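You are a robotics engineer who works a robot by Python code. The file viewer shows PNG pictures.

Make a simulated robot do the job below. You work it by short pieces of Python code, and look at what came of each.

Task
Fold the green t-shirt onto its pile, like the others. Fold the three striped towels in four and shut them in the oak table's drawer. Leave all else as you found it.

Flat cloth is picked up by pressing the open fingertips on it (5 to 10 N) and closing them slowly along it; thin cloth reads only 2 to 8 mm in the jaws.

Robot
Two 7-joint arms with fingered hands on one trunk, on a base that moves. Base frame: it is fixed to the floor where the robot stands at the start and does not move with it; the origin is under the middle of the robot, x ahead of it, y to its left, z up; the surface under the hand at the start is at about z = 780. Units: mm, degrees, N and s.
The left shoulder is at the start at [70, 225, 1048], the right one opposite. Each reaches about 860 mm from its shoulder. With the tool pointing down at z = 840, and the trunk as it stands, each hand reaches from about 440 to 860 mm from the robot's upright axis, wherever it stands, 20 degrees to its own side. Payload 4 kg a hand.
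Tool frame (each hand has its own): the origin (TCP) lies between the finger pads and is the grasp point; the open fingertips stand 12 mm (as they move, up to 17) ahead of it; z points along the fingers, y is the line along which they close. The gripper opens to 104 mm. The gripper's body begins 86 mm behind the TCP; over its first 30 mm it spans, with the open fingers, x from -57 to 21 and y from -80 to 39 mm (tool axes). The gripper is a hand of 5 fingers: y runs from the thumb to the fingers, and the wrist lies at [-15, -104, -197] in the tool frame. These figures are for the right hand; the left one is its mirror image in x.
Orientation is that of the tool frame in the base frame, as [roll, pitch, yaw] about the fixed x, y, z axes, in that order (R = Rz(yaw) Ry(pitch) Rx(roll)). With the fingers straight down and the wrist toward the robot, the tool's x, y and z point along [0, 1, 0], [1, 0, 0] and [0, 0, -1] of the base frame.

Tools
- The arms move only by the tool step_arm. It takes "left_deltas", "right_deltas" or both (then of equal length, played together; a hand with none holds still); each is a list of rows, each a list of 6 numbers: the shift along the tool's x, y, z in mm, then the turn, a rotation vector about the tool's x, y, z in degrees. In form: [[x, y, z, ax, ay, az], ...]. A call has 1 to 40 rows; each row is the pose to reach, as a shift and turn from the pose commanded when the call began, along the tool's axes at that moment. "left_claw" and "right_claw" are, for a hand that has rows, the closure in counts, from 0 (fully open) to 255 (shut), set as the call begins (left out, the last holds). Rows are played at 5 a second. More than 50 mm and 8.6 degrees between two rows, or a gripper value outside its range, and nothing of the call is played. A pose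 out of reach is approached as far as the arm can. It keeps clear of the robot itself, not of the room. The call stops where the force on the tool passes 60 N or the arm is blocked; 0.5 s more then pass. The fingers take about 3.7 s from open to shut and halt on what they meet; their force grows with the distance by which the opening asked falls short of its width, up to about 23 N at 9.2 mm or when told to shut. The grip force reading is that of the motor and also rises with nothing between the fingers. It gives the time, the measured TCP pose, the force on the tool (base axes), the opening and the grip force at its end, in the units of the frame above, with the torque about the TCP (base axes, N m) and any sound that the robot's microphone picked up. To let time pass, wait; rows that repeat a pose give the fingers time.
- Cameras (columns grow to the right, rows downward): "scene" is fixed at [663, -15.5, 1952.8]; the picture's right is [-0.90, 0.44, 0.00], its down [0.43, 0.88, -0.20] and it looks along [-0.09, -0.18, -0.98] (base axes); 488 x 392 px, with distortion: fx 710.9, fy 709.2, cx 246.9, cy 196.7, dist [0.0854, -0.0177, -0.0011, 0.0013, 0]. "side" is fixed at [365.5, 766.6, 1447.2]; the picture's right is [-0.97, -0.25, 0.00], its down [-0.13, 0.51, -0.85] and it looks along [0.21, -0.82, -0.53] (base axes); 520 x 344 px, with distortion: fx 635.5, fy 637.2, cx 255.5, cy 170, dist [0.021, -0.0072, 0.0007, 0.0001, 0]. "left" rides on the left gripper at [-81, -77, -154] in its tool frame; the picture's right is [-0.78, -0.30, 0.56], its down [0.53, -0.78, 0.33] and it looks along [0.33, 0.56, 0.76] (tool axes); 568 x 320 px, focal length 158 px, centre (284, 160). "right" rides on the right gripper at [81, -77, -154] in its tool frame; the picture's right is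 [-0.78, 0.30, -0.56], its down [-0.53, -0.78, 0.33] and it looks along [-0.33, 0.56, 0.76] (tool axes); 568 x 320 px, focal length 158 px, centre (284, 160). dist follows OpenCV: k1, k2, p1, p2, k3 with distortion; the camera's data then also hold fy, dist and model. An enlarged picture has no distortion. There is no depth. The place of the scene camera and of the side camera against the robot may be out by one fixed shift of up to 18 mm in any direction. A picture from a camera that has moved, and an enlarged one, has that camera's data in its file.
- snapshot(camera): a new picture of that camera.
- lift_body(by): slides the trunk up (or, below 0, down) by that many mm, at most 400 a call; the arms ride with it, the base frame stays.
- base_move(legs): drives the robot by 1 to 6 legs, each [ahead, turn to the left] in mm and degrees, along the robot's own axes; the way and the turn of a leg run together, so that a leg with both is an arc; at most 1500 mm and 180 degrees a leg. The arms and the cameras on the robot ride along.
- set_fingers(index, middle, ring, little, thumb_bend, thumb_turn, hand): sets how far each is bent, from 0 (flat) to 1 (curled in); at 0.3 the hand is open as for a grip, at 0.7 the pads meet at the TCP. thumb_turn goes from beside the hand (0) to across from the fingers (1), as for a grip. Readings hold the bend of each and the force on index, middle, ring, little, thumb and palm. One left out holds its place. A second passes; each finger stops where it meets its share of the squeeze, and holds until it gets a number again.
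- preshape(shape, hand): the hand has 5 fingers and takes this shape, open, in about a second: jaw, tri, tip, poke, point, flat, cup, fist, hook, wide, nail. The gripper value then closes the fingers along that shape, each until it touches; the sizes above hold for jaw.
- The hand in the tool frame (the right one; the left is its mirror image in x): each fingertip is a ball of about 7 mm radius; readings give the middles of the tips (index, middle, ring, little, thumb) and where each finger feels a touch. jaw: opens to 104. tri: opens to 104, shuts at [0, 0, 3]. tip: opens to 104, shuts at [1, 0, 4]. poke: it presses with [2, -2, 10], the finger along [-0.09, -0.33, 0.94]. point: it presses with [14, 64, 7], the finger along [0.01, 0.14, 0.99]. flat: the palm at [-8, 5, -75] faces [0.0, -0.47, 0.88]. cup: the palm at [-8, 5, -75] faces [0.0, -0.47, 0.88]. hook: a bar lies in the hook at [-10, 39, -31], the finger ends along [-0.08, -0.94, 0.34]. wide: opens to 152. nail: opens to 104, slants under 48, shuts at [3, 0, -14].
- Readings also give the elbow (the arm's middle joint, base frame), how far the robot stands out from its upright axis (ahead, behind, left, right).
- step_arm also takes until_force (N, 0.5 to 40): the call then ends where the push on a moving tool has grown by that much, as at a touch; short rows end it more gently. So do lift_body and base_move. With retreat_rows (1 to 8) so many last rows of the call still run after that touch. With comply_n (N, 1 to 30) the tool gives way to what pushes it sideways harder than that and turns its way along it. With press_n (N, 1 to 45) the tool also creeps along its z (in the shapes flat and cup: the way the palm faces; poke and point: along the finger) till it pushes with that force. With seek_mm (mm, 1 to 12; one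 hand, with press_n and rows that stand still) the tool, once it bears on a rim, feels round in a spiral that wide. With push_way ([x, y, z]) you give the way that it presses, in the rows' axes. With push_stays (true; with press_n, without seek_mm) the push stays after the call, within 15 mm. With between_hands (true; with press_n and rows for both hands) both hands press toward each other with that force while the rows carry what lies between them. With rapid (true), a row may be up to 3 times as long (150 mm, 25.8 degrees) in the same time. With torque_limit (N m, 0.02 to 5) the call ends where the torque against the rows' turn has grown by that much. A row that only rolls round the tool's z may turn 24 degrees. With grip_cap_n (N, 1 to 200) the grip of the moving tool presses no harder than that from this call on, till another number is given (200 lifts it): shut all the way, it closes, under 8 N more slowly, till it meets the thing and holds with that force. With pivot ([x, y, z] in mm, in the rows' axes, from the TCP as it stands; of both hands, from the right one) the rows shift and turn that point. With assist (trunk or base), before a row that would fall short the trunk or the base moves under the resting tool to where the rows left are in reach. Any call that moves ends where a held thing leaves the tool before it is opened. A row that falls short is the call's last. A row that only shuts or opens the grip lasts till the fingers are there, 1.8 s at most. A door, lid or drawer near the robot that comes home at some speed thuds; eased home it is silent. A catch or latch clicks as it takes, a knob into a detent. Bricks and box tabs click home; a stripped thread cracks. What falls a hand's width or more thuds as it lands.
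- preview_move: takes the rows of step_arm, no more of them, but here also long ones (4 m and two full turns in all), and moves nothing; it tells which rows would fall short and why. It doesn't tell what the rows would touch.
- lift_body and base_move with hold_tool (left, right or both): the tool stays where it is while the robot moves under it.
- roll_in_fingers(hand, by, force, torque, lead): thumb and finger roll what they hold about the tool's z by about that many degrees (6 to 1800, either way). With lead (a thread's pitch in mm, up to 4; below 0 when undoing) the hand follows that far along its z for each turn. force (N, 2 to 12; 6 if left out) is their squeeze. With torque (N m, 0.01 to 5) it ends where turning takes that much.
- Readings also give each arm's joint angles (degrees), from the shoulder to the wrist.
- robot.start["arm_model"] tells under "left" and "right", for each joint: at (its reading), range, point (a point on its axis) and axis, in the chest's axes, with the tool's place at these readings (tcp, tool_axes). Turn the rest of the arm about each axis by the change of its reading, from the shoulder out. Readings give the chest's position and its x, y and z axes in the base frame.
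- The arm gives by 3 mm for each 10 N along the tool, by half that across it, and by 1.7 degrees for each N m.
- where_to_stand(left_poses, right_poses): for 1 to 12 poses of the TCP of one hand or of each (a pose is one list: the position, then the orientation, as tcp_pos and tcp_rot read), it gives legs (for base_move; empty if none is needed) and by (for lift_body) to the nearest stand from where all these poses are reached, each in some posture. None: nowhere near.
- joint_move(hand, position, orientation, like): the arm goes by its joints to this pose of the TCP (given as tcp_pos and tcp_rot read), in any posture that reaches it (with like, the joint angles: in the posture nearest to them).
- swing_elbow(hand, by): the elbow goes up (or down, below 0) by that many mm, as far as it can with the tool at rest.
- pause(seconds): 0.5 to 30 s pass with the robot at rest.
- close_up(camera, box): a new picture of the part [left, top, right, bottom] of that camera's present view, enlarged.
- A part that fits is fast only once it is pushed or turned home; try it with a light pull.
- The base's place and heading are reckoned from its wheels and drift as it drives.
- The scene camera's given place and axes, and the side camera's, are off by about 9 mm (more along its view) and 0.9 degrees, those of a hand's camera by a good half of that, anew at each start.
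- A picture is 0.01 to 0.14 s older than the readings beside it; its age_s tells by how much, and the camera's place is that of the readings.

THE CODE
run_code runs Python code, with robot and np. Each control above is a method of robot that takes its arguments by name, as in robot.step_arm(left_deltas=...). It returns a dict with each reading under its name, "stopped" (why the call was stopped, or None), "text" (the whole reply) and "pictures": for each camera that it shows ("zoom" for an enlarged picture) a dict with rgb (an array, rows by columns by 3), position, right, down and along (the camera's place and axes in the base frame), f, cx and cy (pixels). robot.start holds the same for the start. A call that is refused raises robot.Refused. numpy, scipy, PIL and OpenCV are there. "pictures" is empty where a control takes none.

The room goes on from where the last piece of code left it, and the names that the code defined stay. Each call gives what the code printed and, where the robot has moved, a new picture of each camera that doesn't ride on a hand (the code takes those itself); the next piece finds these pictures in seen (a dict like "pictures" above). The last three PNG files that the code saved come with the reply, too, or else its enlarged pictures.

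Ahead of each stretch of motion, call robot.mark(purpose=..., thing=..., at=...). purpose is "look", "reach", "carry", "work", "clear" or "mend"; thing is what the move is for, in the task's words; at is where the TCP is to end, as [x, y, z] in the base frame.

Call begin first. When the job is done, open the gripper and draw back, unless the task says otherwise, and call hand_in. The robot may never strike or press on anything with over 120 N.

Request:
begin()

```text
The code runs in /workdir/runs/start0.
time_s: 0.0
left_tcp_pos: [569.3, 178.0, 893.9]
left_tcp_rot: [180.0, 0.0, 90.0]
left_contact_force: [0.0, 0.0, 0.0]
left_ft_torque: [0.0, 0.0, 0.0]
left_width: 103.6
left_gripper_force: 0.1
left_shape: jaw
left_bend: [0.3, 0.3, 0.3, 0.3, 0.3, 0.97]
left_finger forces: [0.1, 0.0, 0.0, 0.1, 0.0, 0.0]
left_fingertips: [[-5.1, 58.2, 2.9], [11.4, 59.5, 4.3], [26.7, 59.6, 0.0], [42.8, 57.3, -19.4], [-0.1, -59.3, 1.6]]
left_joint angles: [64.5, 39.4, -48.8, 110.4, 46.4, -97.3, 50.6]
left_elbow: [315.0, 423.0, 946.0]
right_tcp_pos: [485.2, -347.0, 901.7]
right_tcp_rot: [179.9, 0.0, 90.1]
right_contact_force: [0.0, 0.0, 0.0]
right_ft_torque: [0.0, 0.0, 0.0]
right_width: 103.6
right_gripper_force: 0.1
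right_shape: jaw
right_bend: [0.3, 0.3, 0.3, 0.3, 0.3, 0.97]
right_finger forces: [0.0, 0.0, 0.1, 0.1, 0.0, 0.1]
right_fingertips: [[6.2, 58.6, 2.8], [-10.8, 58.7, 4.2], [-27.9, 59.4, -0.6], [-43.2, 57.0, -19.2], [0.1, -59.2, 1.4]]
right_joint angles: [31.8, 57.0, -5.1, 122.5, 56.5, -98.7, 29.8]
right_elbow: [182.0, -501.0, 904.0]
trunk travel left (down, up): [-543.0, 397.0]
robot x, y, heading: [0.1, 1.9, 0.3]
stands out: [640.0, 270.0, 500.0, 580.0]
chest position: [0.2, -0.1, 1047.7]
chest axes: [[1.0, 0.0, -0.0002], [0.0, 1.0, 0.0001], [0.0002, -0.0001, 1.0]]
at 0 s; pictures: scene, side
```

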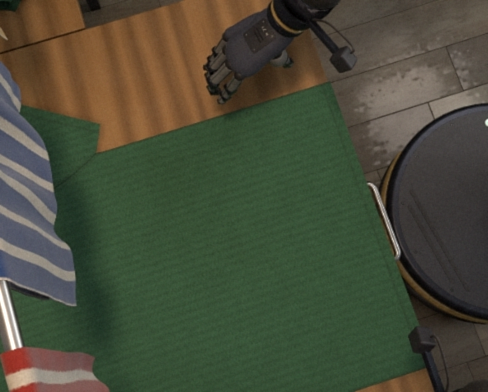

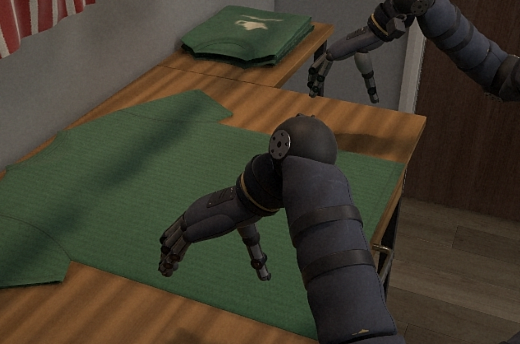

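```python
from PIL import Image
import cv2, json
print({k:v for k,v in robot.start.items() if k not in('pictures','text')})
def save(p,name,scale=2):
    im=Image.fromarray(p['rgb'])
    im=im.resize((int(im.width*scale),int(im.height*scale)),Image.LANCZOS); im.save(name)
P={}
for c in ['scene','side','left','right']:
    r=robot.snapshot(camera=c); P[c]=r['pictures'][c]
    print(c,{k:v for k,v in P[c].items() if k!='rgb'})
save(P['scene'],'scene.png');save(P['left'],'left.png');save(P['right'],'right.png')
```

```text
{'stopped': None, 'time_s': 0.0, 'left_tcp_pos': [569.3, 178.0, 893.9], 'left_tcp_rot': [180.0, 0.0, 90.0], 'left_contact_force': [0.0, 0.0, 0.0], 'left_ft_torque': [0.0, 0.0, 0.0], 'left_width': 103.6, 'left_gripper_force': 0.1, 'left_shape': 'jaw', 'left_bend': [0.3, 0.3, 0.3, 0.3, 0.3, 0.97], 'left_finger forces': [0.1, 0.0, 0.0, 0.1, 0.0, 0.0], 'left_fingertips': [[-5.1, 58.2, 2.9], [11.4, 59.5, 4.3], [26.7, 59.6, 0.0], [42.8, 57.3, -19.4], [-0.1, -59.3, 1.6]], 'left_joint angles': [64.5, 39.4, -48.8, 110.4, 46.4, -97.3, 50.6], 'left_elbow': [315.0, 423.0, 946.0], 'right_tcp_pos': [485.2, -347.0, 901.7], 'right_tcp_rot': [179.9, 0.0, 90.1], 'right_contact_force': [0.0, 0.0, 0.0], 'right_ft_torque': [0.0, 0.0, 0.0], 'right_width': 103.6, 'right_gripper_force': 0.1, 'right_shape': 'jaw', 'right_bend': [0.3, 0.3, 0.3, 0.3, 0.3, 0.97], 'right_finger forces': [0.0, 0.0, 0.1, 0.1, 0.0, 0.1], 'right_fingertips': [[6.2, 58.6, 2.8], [-10.8, 58.7, 4.2], [-27.9, 59.4, -0.6], [-43.2, 57.0, -19.2], [0.1, -59.2, 1.4]], 'right_joint angles': [31.8, 57.0, -5.1, 122.5, 56.5, -98.7, 29.8], 'right_elbow': [182.0, -501.0, 904.0], 'trunk travel left (down, up)': [-543.0, 397.0], 'robot x, y, heading': [0.1, 1.9, 0.3], 'stands out': [640.0, 270.0, 500.0, 580.0], 'chest position':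 [0.2, -0.1, 1047.7], 'chest axes': [[1.0, 0.0, -0.0002], [0.0, 1.0, 0.0001], [0.0002, -0.0001, 1.0]], 'arm_model': {'left': {'at': [64.5, 39.37, -48.78, 110.41, 46.4, -97.33, 50.61], 'range': [[-66.0, 170.0], [-23.0, 147.0], [-147.0, 147.0], [2.0, 144.0], [-164.0, 164.0], [-115.0, 115.0], [-172.0, 172.0]], 'point': [[69.8, 155.1, 0.1], [69.8, 225.1, 0.1], [138.9, 287.9, -32.9], [314.4, 422.8, -101.9], [374.7, 354.6, -57.7], [464.5, 193.1, 43.7], [497.7, 193.1, -0.2]], 'axis': [[0.0, -1.0, 0.0001], [0.4303, 0.0, 0.9027], [-0.6978, -0.6343, 0.3327], [0.0537, -0.5095, -0.8588], [-0.4261, 0.7661, -0.4811], [-0.6169, -0.6351, -0.4649], [-0.6019, 0.0001, 0.7986]], 'slides': [False, False, False, False, False, False, False], 'tcp': [569.0, 178.0, -153.5], 'tool_axes': [[-0.0003, 1.0, -0.0004], [1.0, 0.0003, 0.0001], [0.0001, -0.0004, -1.0]]}, 'right': {'at': [31.76, 57.04, -5.11, 122.55, 56.48, -98.66, 29.82], 'range': [[-66.0, 170.0], [-23.0, 147.0], [-147.0, 147.0], [2.0, 144.0], [-164.0, 164.0], [-115.0, 115.0], [-172.0, 172.0]], 'point': [[69.8, -154.9, 0.1], [69.8, -224.9, 0.1], [98.2, -308.0, -45.7], [182.1, -500.9, -143.3], [255.2, -465.7, -82.9], [380.2, -361.9, 51.4], [413.4, -361.9, 7.5]], 'axis': [[0.0, -1.0, 0.0001], [-0.8502, 0.0, -0.5264], [0.2864, -0.8391, -0.4625], [-0.3643, -0.5418, 0.7574], [0.5929, 0.4923, 0.6373], [0.3975, -0.8672, 0.3001], [0.603, 0.0004, -0.7977]], 'slides': [False, False, False, False, False, False, False], 'tcp': [484.9, -346.8, -145.7], 'tool_axes': [[-0.001, 1.0, -0.0002], [1.0, 0.001, 0.0015], [0.0015, -0.0002, -1.0]]}}}
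scene {'position': array([ 663. ,  -15.5, 1952.8]), 'right': array([-0.8974,  0.4413,  0.    ]), 'down': array([ 0.432 ,  0.8784, -0.2043]), 'along': array([-0.0901, -0.1833, -0.9789]), 'f': 710.9, 'cx': 246.9, 'cy': 196.7, 'fy': 709.2, 'dist': array([ 0.0854, -0.0177, -0.0011,  0.0013,  0.    ]), 'model': 'radial', 'age_s': 0.049}
side {'position': array([ 365.5,  766.6, 1447.2]), 'right': array([-0.969 , -0.2471,  0.    ]), 'down': array([-0.1309,  0.5132, -0.8482]), 'along': array([ 0.2096, -0.8219, -0.5296]), 'f': 635.5, 'cx': 255.5, 'cy': 170.0, 'fy': 637.2, 'dist': array([ 0.021 , -0.0072,  0.0007,  0.0001,  0.    ]), 'model': 'radial', 'age_s': 0.063}
left {'position': array([ 492.2,   96.7, 1049.2]), 'right': array([-0.2958, -0.7763, -0.5567]), 'down': array([-0.7777,  0.5341, -0.3315]), 'along': array([ 0.5547,  0.3349, -0.7617]), 'f': 158.2, 'cx': 284.0, 'cy': 160.0, 'age_s': 0.04}
right {'position': array([ 408.5, -266. , 1056.1]), 'right': array([ 0.2971, -0.7757,  0.5567]), 'down': array([-0.7757, -0.5361, -0.3331]), 'along': array([ 0.5568, -0.3329, -0.761 ]), 'f': 158.2, 'cx': 284.0, 'cy': 160.0, 'age_s': 0.045}
at 0 s; pictures: scene.png, left.png, right.png
```

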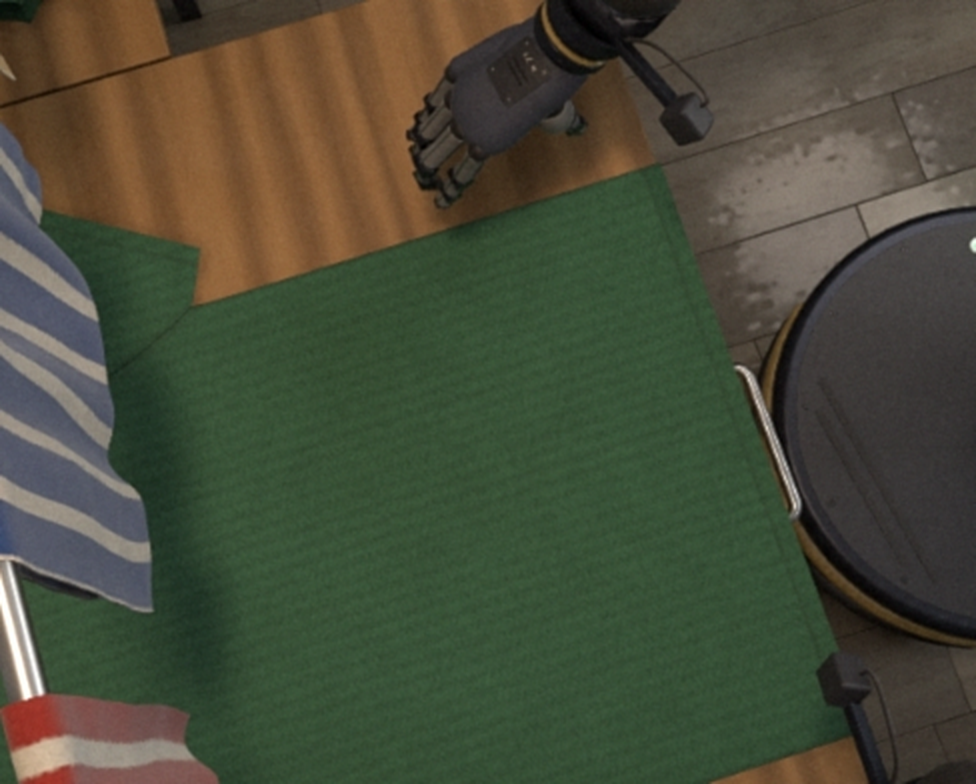

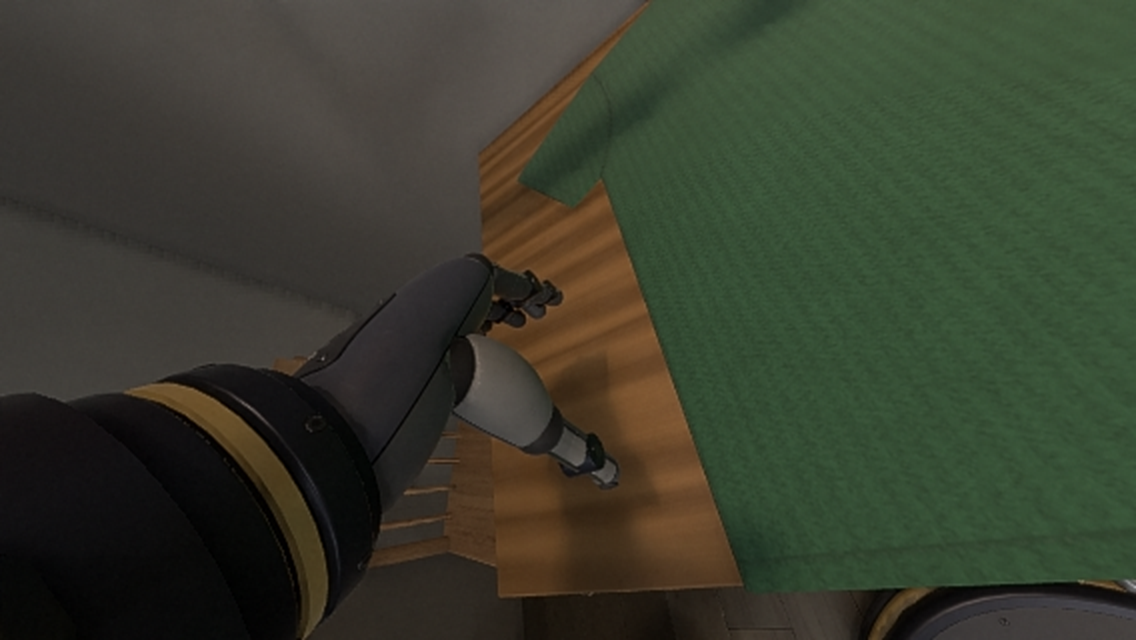

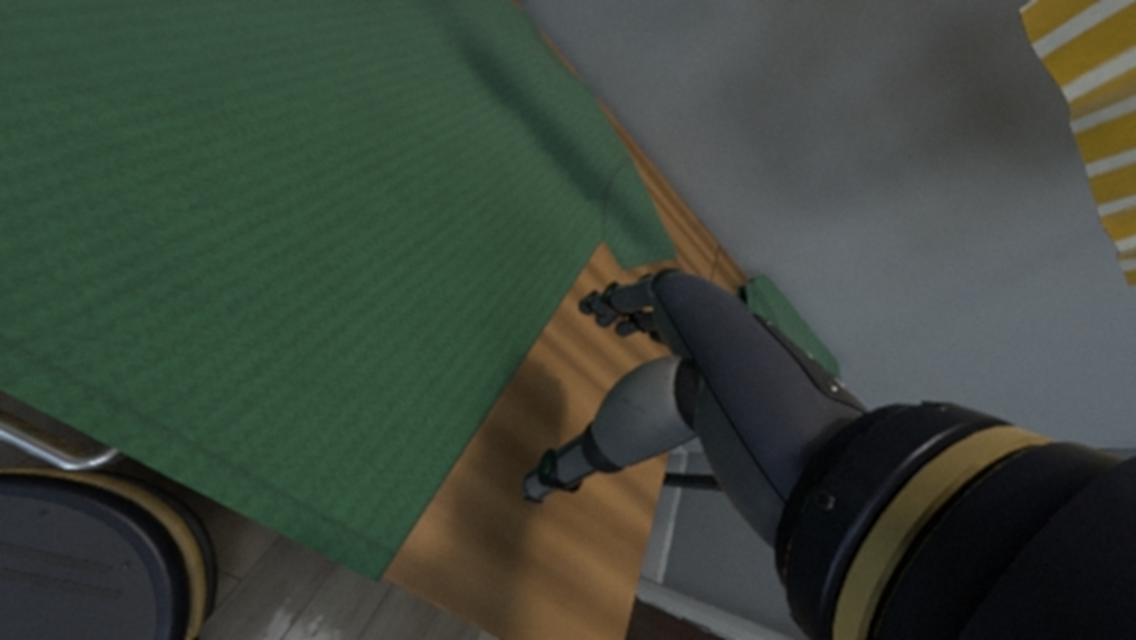

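```python
def K(p): return np.array([[p['f'],0,p['cx']],[0,p.get('fy',p['f']),p['cy']],[0,0,1.]])
def Rc(p): return np.array([p['right'],p['down'],p['along']],float)
def proj(p,X):
    X=np.atleast_2d(np.array(X,float)); c=(X-p['position'])@Rc(p).T
    z=c[:,2]; x=c[:,0]/z; y=c[:,1]/z
    d=p.get('dist')
    if d is not None:
        k1,k2,p1,p2,k3=d; r2=x*x+y*y; s=1+k1*r2+k2*r2**2+k3*r2**3
        x,y=x*s+2*p1*x*y+p2*(r2+2*x*x), y*s+p1*(r2+2*y*y)+2*p2*x*y
        z=np.where(r2>1.5,-1,z)
    u=np.stack([p['f']*x+p['cx'],p.get('fy',p['f'])*y+p['cy']],1)
    u[z<=0]=-1e4
    return u
def ray(p,uv):
    uv=np.array(uv,float).reshape(1,1,2)
    d=p.get('dist'); n=cv2.undistortPoints(uv,K(p),None if d is None else np.array(d,float)).ravel()
    v=Rc(p).T@np.array([n[0],n[1],1]); return v/np.linalg.norm(v)
def onz(p,uv,z=780):
    v=ray(p,uv); return p['position']+v*(z-p['position'][2])/v[2]
def tri(obs):
    A=np.zeros((3,3));b=np.zeros(3)
    for p,uv in obs:
        v=ray(p,uv);M=np.eye(3)-np.outer(v,v);A+=M;b+=M@p['position']
    X=np.linalg.solve(A,b)
    return X,[float(np.linalg.norm(np.cross(X-p['position'],ray(p,uv)))) for p,uv in obs]
def ortho(p,z=780,xr=(200,1200),yr=(-1000,600),s=0.7,grid=100,name=None):
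    xs=np.arange(xr[1],xr[0],-1/s); ys=np.arange(yr[1],yr[0],-1/s)
    X,Y=np.meshgrid(xs,ys,indexing='ij')
    u=proj(p,np.stack([X.ravel(),Y.ravel(),np.full(X.size,z)],1)).astype(np.float32)
    im=cv2.remap(p['rgb'],u[:,0].reshape(X.shape),u[:,1].reshape(X.shape),cv2.INTER_CUBIC)
    im=np.ascontiguousarray(im)
    if grid:
        ov=im.copy()
        for x in range(int(np.ceil(xr[0]/grid))*grid,xr[1],grid):
            r=int(round((xr[1]-x)*s)); cv2.line(ov,(0,r),(im.shape[1],r),(255,255,255),1)
        for y in range(int(np.ceil(yr[0]/grid))*grid,yr[1],grid):
            c=int(round((yr[1]-y)*s)); cv2.line(ov,(c,0),(c,im.shape[0]),(255,255,255),1)
        im=cv2.addWeighted(im,0.8,ov,0.2,0)
        for x in range(int(np.ceil(xr[0]/grid))*grid,xr[1],grid):
            cv2.putText(im,str(x),(2,int((xr[1]-x)*s)-2),0,0.4,(255,255,0),1)
        for y in range(int(np.ceil(yr[0]/grid))*grid,yr[1],grid):
            cv2.putText(im,str(y),(int((yr[1]-y)*s)+2,12),0,0.4,(255,255,0),1)
    if name: Image.fromarray(im).save(name)
    return im
ortho(P['scene'],name='o1.png');ortho(P['side'],name='o2.png')
r=robot.close_up(camera='side',box=[160,0,350,110]); Z=r['pictures']['zoom']; print(Z['rgb'].shape,{k:v for k,v in Z.items() if k!='rgb'}); save(Z,'z.png',2)
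```

```text
(347, 520, 3) {'position': array([ 365.5,  766.6, 1447.2]), 'right': array([-0.969 , -0.2471,  0.    ]), 'down': array([-0.1309,  0.5132, -0.8482]), 'along': array([ 0.2096, -0.8219, -0.5296]), 'f': 1740.3, 'cx': 261.3, 'cy': 484.9, 'age_s': 0.063}
at 0 s; pictures: o1.png, o2.png, z.png
```

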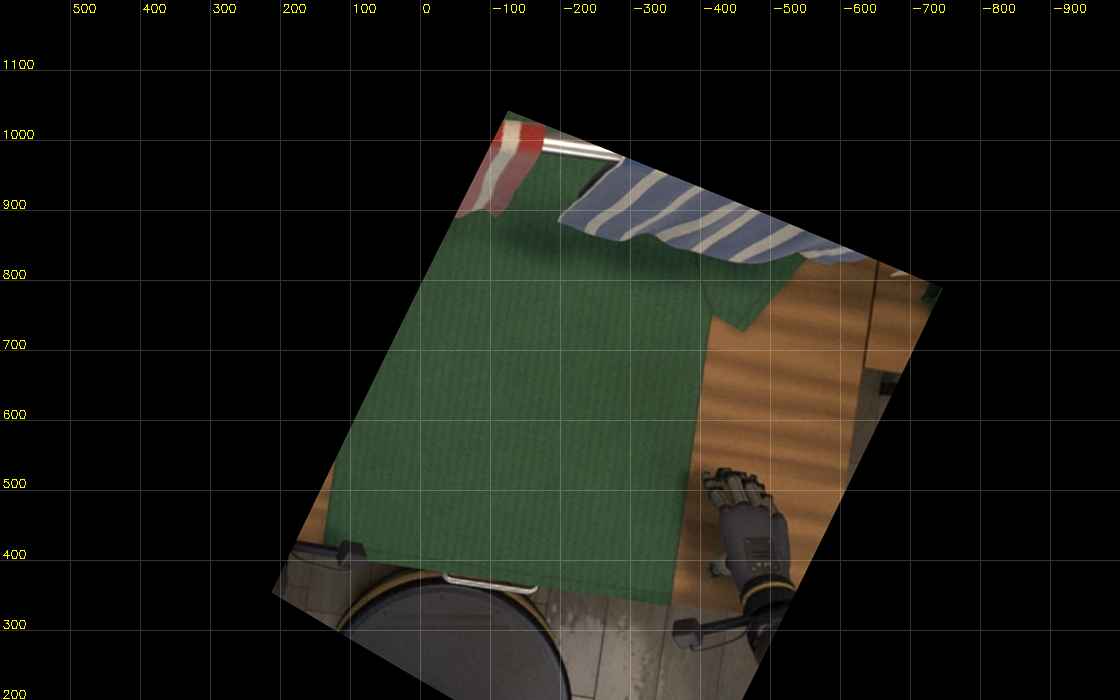

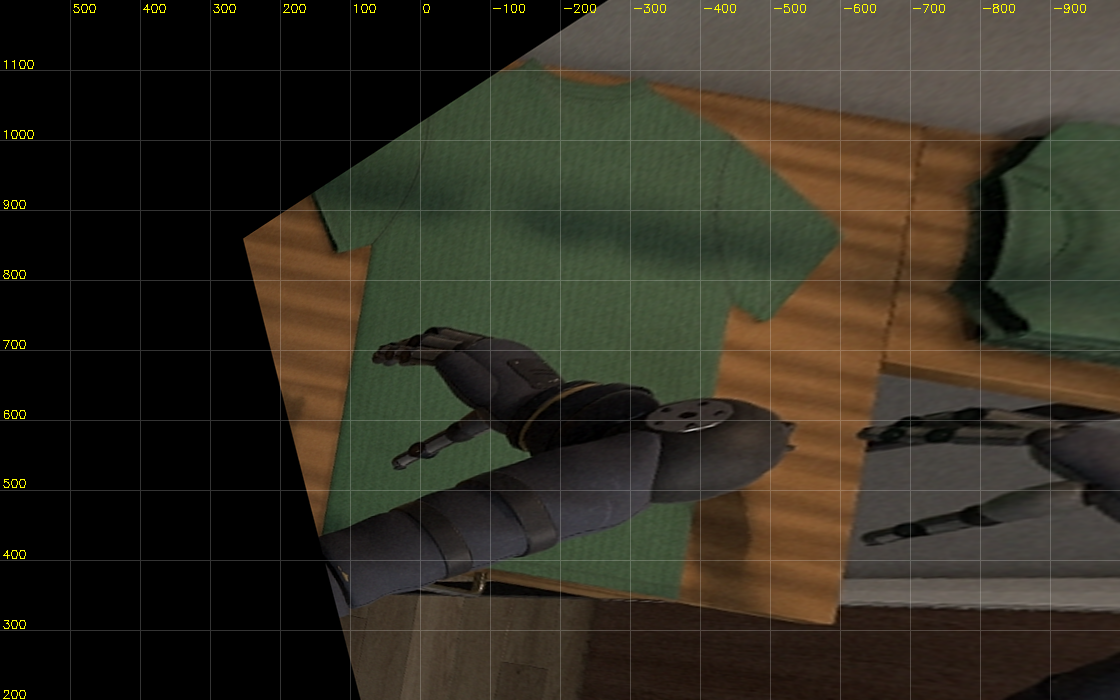

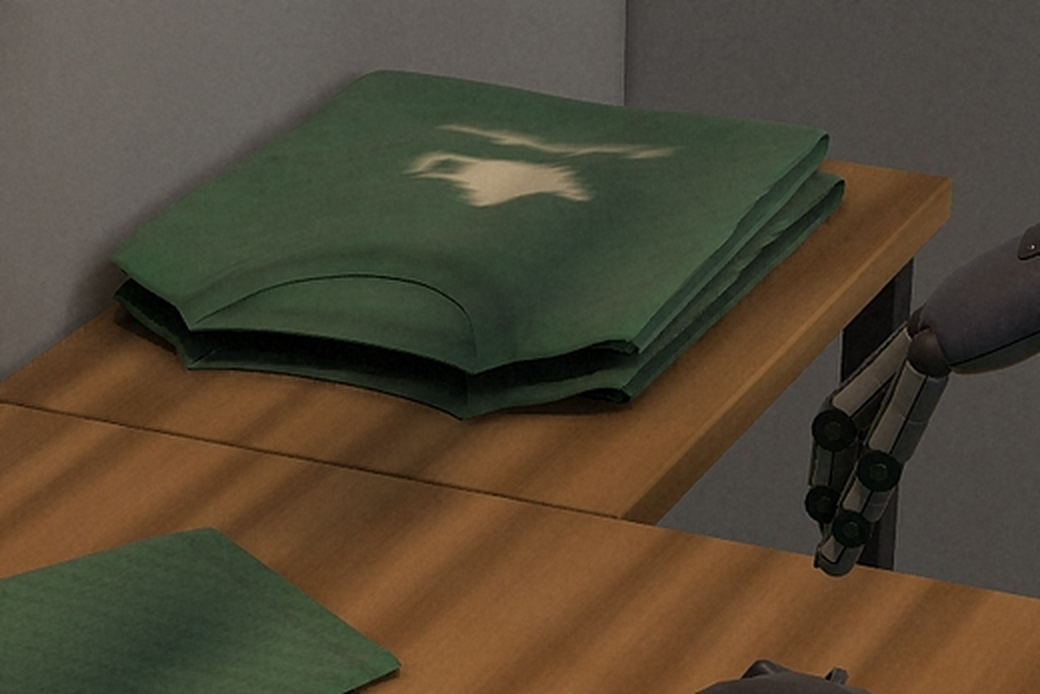

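```python
def zoom(cam,box,name,scale=2,gain=1.0):
    r=robot.close_up(camera=cam,box=box); Z=r['pictures']['zoom']
    q=dict(Z); q['rgb']=np.clip(Z['rgb'].astype(float)*gain,0,255).astype(np.uint8); save(q,name,scale); return Z
Zp=Z
Z1=zoom('side',[240,10,330,70],'z1.png',2,1.8)
Z2=zoom('side',[170,20,260,80],'z2.png',2,1.8)
Z3=zoom('side',[0,0,260,172],'z3.png',2,1.5)
```

```text
at 0 s; pictures: z1.png, z2.png, z3.png
```

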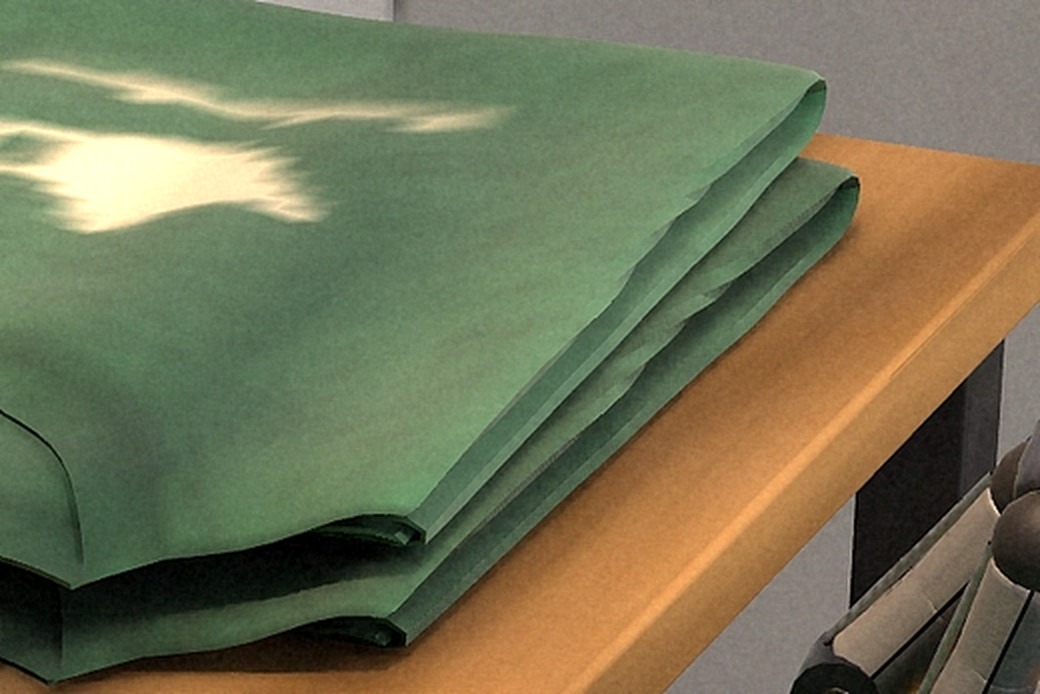

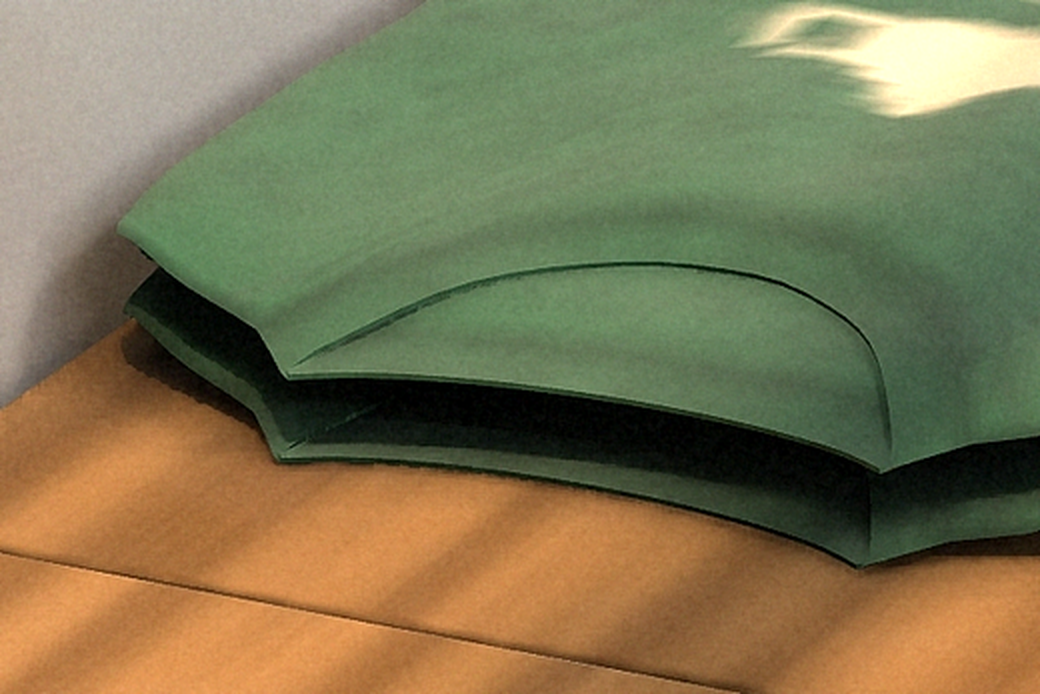

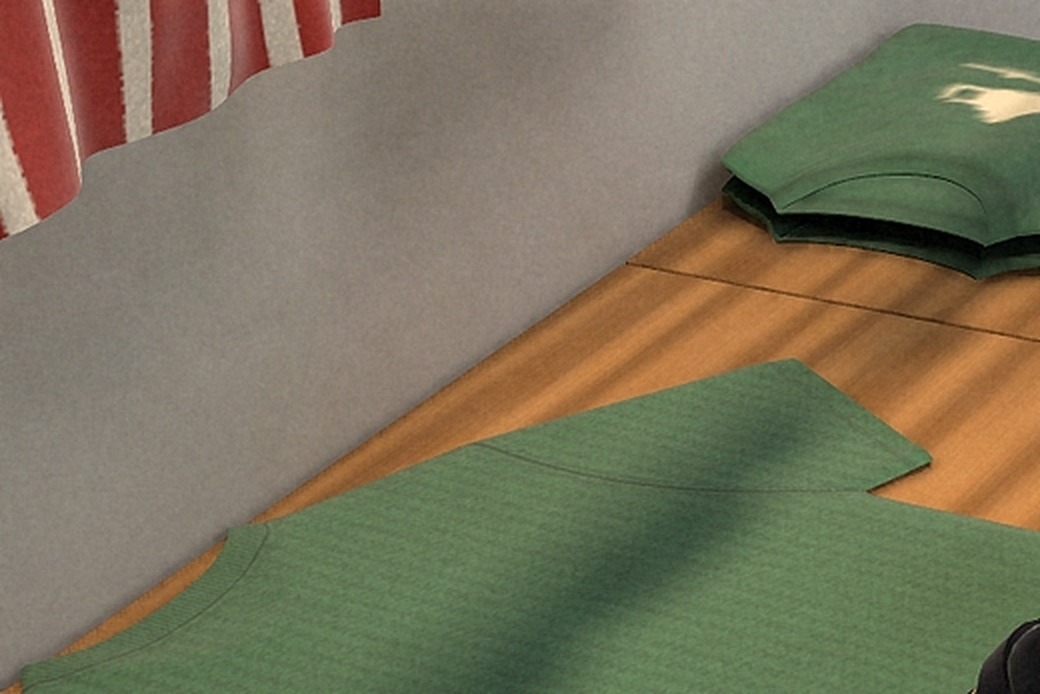

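```python
ortho(P['left'],name='o1.png',xr=(200,1300),yr=(-800,700));ortho(P['right'],name='o2.png',xr=(200,1300),yr=(-1300,300))
ortho(Zp,z=830,xr=(550,1100),yr=(-1300,-600),s=1.4,grid=50,name='o3.png')
```

```text
at 0 s; pictures: o1.png, o2.png, o3.png
```

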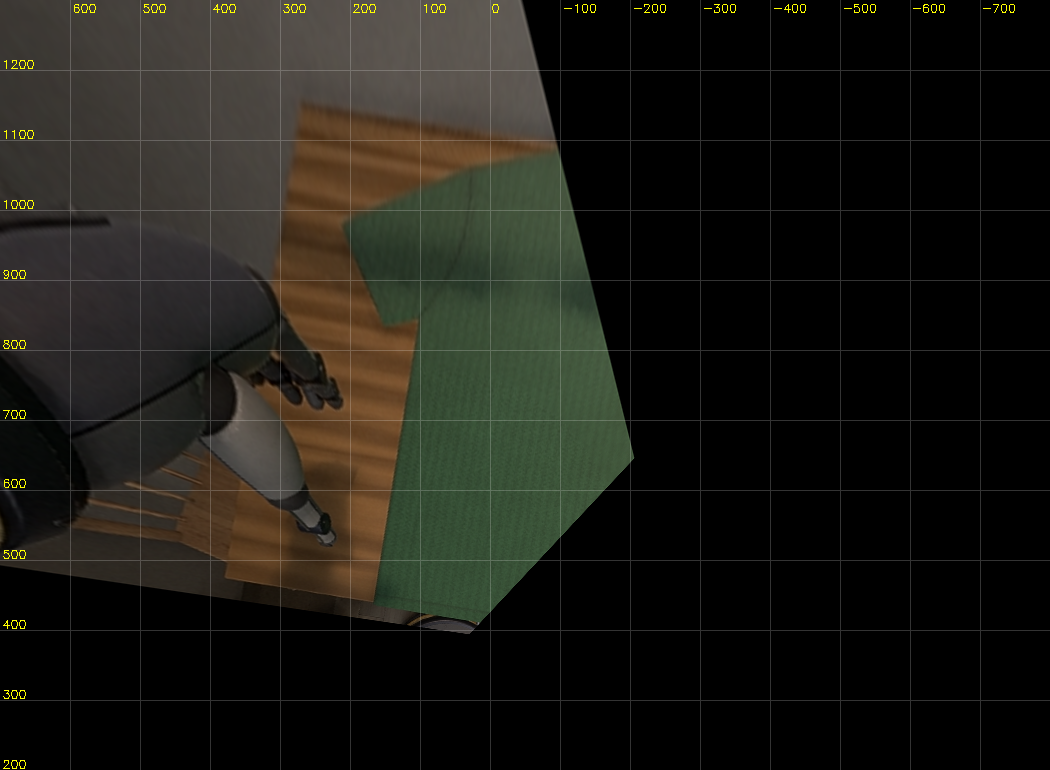

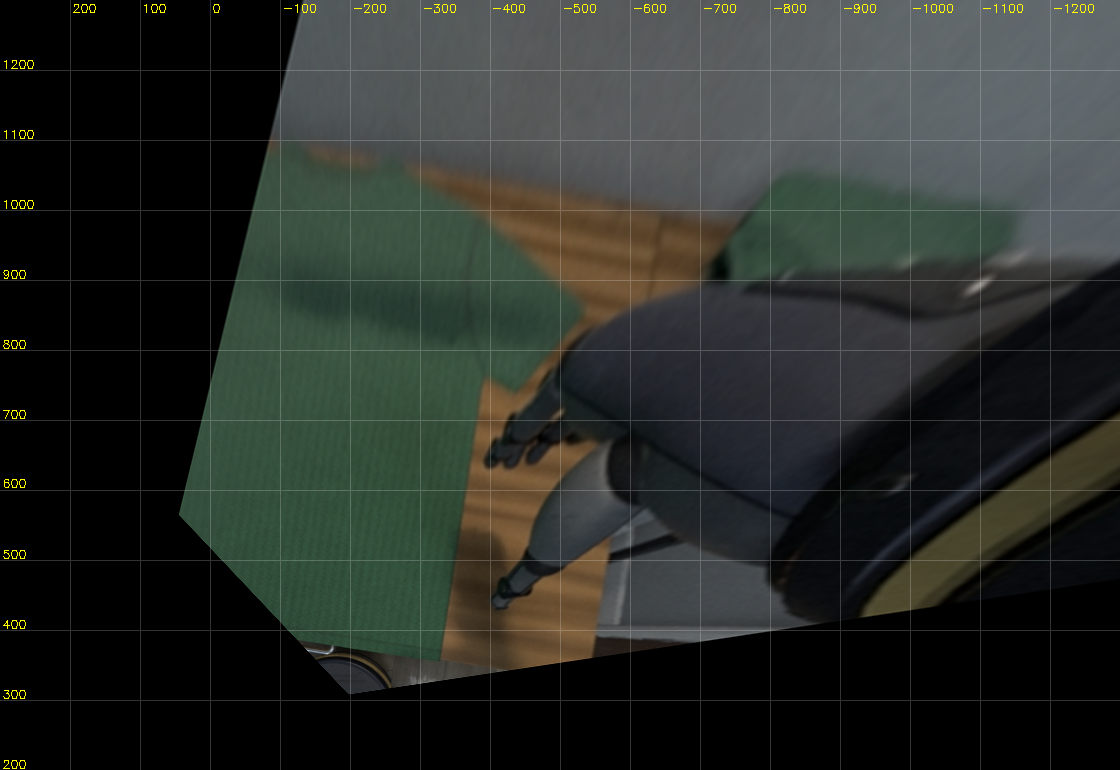

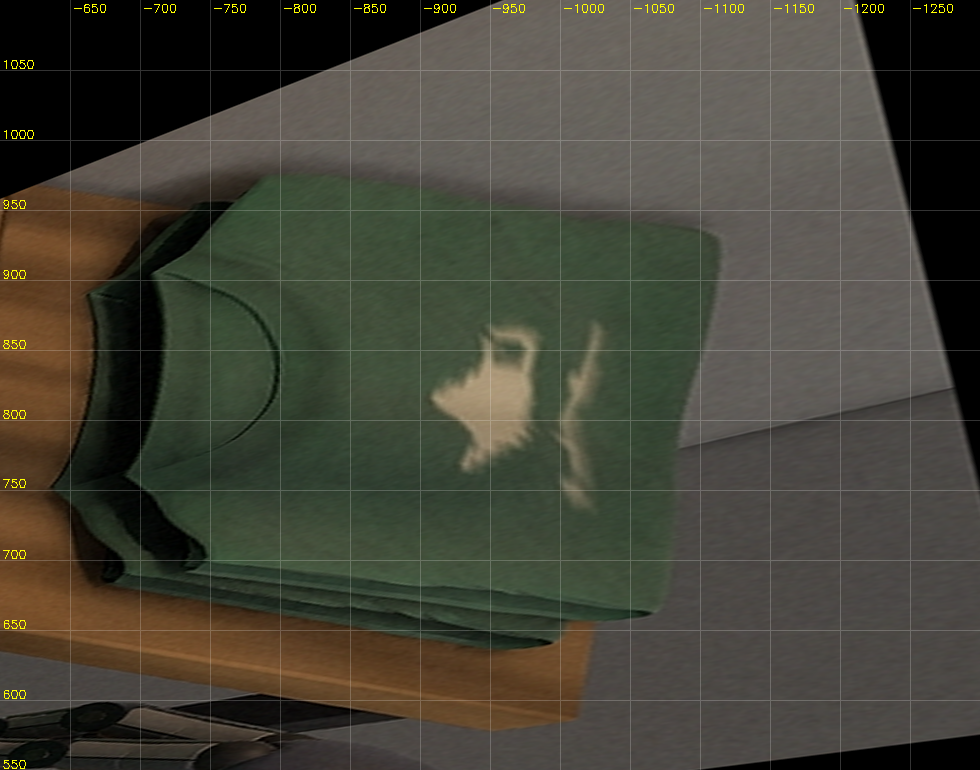

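```python
from scipy.spatial.transform import Rotation as Rot
def RM(rpy): return Rot.from_euler('xyz',rpy,degrees=True).as_matrix()
def tips(r,h):
    return np.array(r[h+'_tcp_pos'])+np.array(r[h+'_fingertips'])@RM(r[h+'_tcp_rot']).T
S=robot.start
def show(p,name,pts=None,scale=2,gain=1.0,ticks=50):
    im=np.clip(p['rgb'].astype(float)*gain,0,255).astype(np.uint8)
    im=cv2.resize(im,None,fx=scale,fy=scale,interpolation=cv2.INTER_CUBIC)
    if pts is not None:
        for i,u in enumerate(proj(p,pts)):
            if abs(u).max()<5000:
                c=(int((u[0]+.5)*scale),int((u[1]+.5)*scale)); cv2.circle(im,c,4,(255,0,255),1); cv2.putText(im,str(i),(c[0]+5,c[1]),0,0.4,(255,255,0),1)
    Image.fromarray(im).save(name)
def zm(cam,box): return robot.close_up(camera=cam,box=box)['pictures']['zoom']
A=zm('scene',[190,20,350,130]); B=zm('side',[140,200,290,300]); C=zm('side',[290,50,440,150])
pts=np.vstack([tips(S,'left'),tips(S,'right')])
show(A,'z1.png',pts,gain=1.8);show(B,'z2.png',pts,gain=1.8);show(C,'z3.png',pts,gain=1.8)
for q in (A,B,C): print(q['rgb'].shape,q['f'],q['cx'],q['cy'])
```

```text
(392, 488, 3) 2173.4 173.7 566.7
(347, 520, 3) 2203.7 400.2 -103.0
(347, 520, 3) 2208.6 -120.1 415.7
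at 0 s; pictures: z1.png, z2.png, z3.png
```

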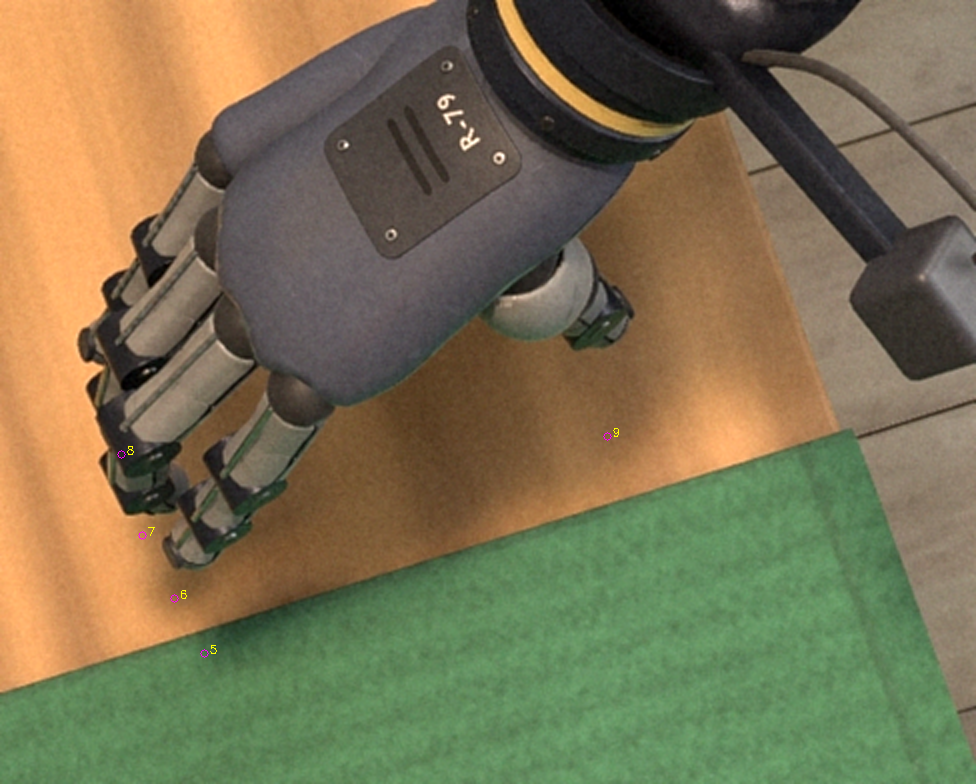

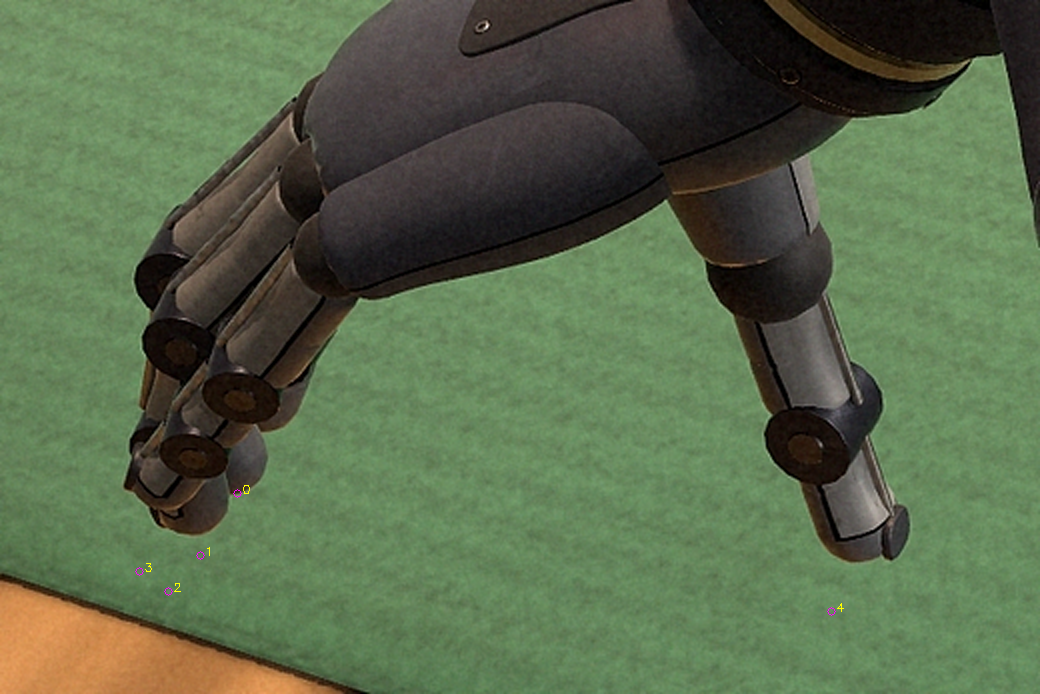

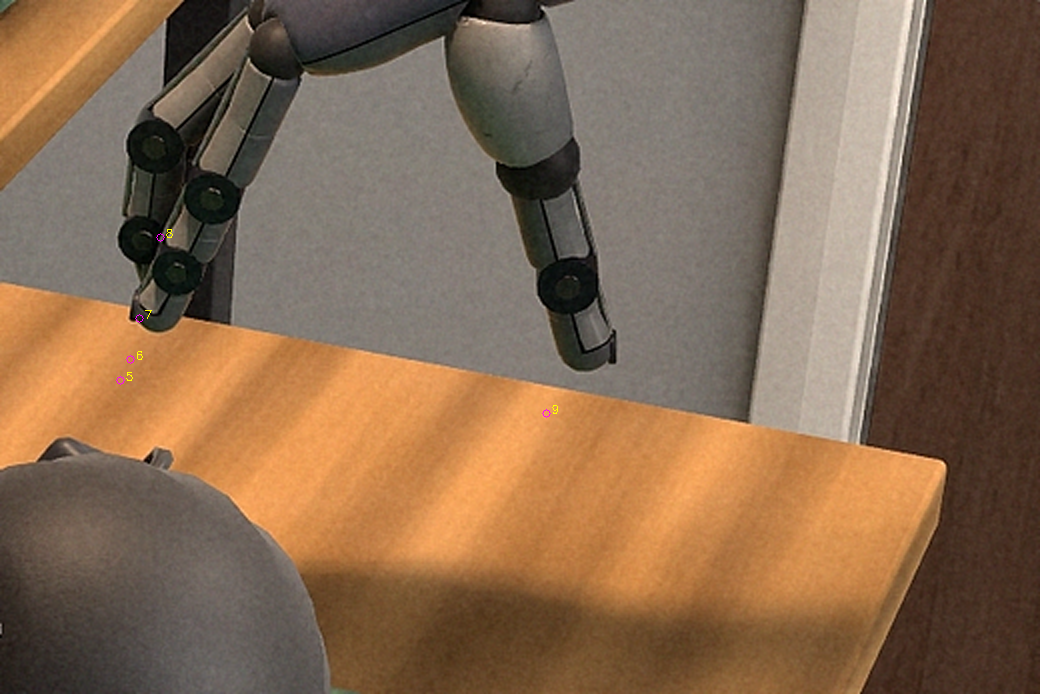

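```python
D=zm('scene',[0,0,200,200]); E=zm('right',[170,90,400,310]); F=zm('left',[220,50,400,310])
show(D,'z1.png',gain=1.8);show(E,'z2.png',pts,gain=1.8);show(F,'z3.png',pts,gain=1.8)
for q in (D,E,F): print(q['rgb'].shape,q['f'],q['cx'],q['cy'])
```

```text
(392, 488, 3) 1398.7 485.5 384.8
(320, 568, 3) 230.2 282.5 101.8
(320, 568, 3) 194.7 252.0 135.4
at 0 s; pictures: z1.png, z2.png, z3.png
```

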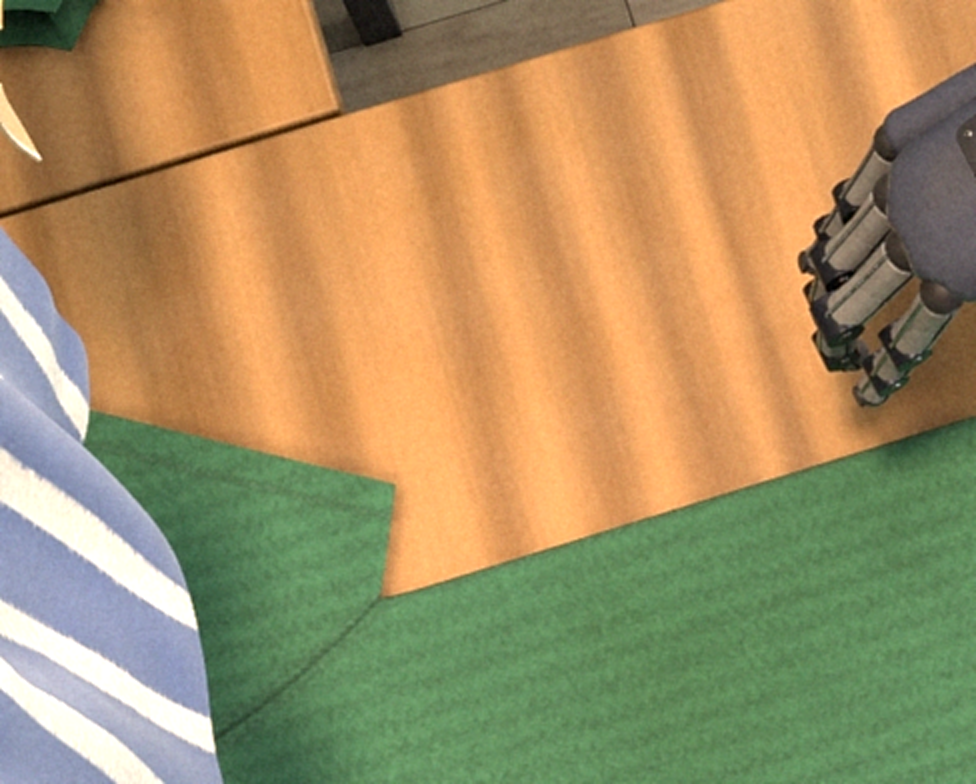

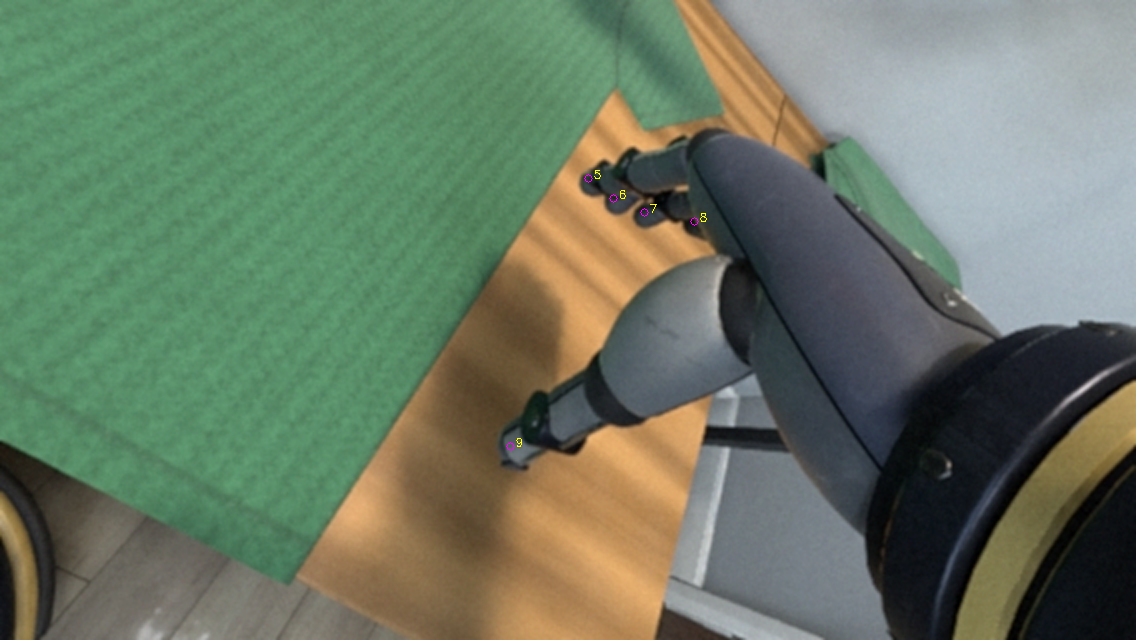

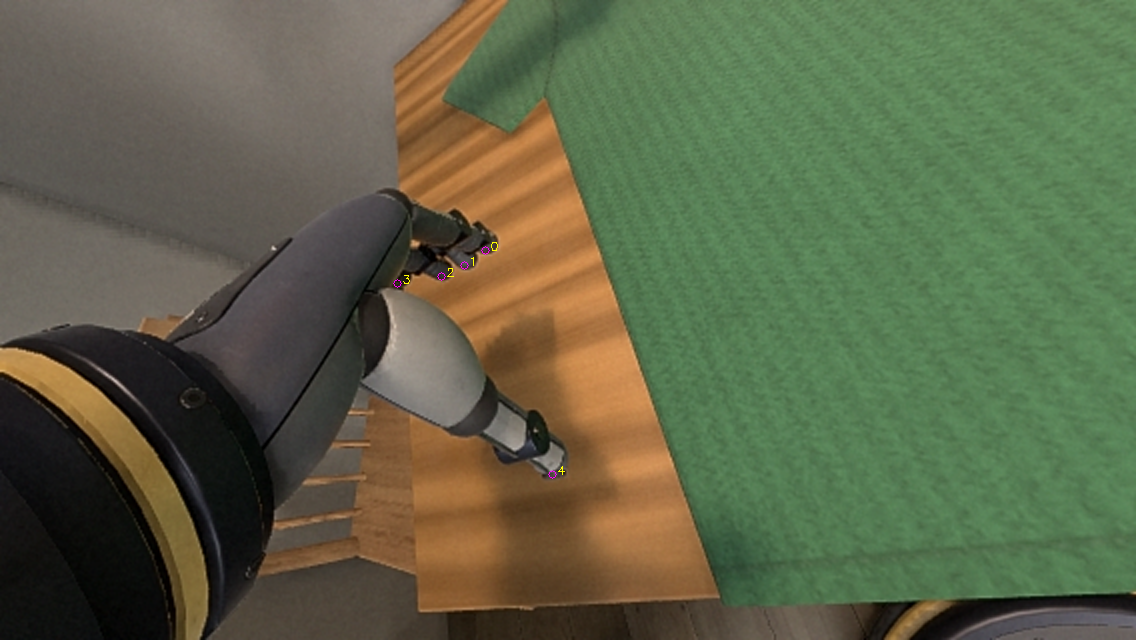

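```python
G=zm('side',[0,172,260,344]); H=zm('side',[260,100,520,344]);
show(G,'z1.png',gain=1.8);show(H,'z2.png',gain=1.8); show(Z3,'z3.png',gain=1.8)
```

```text
at 0 s; pictures: z1.png, z2.png, z3.png
```

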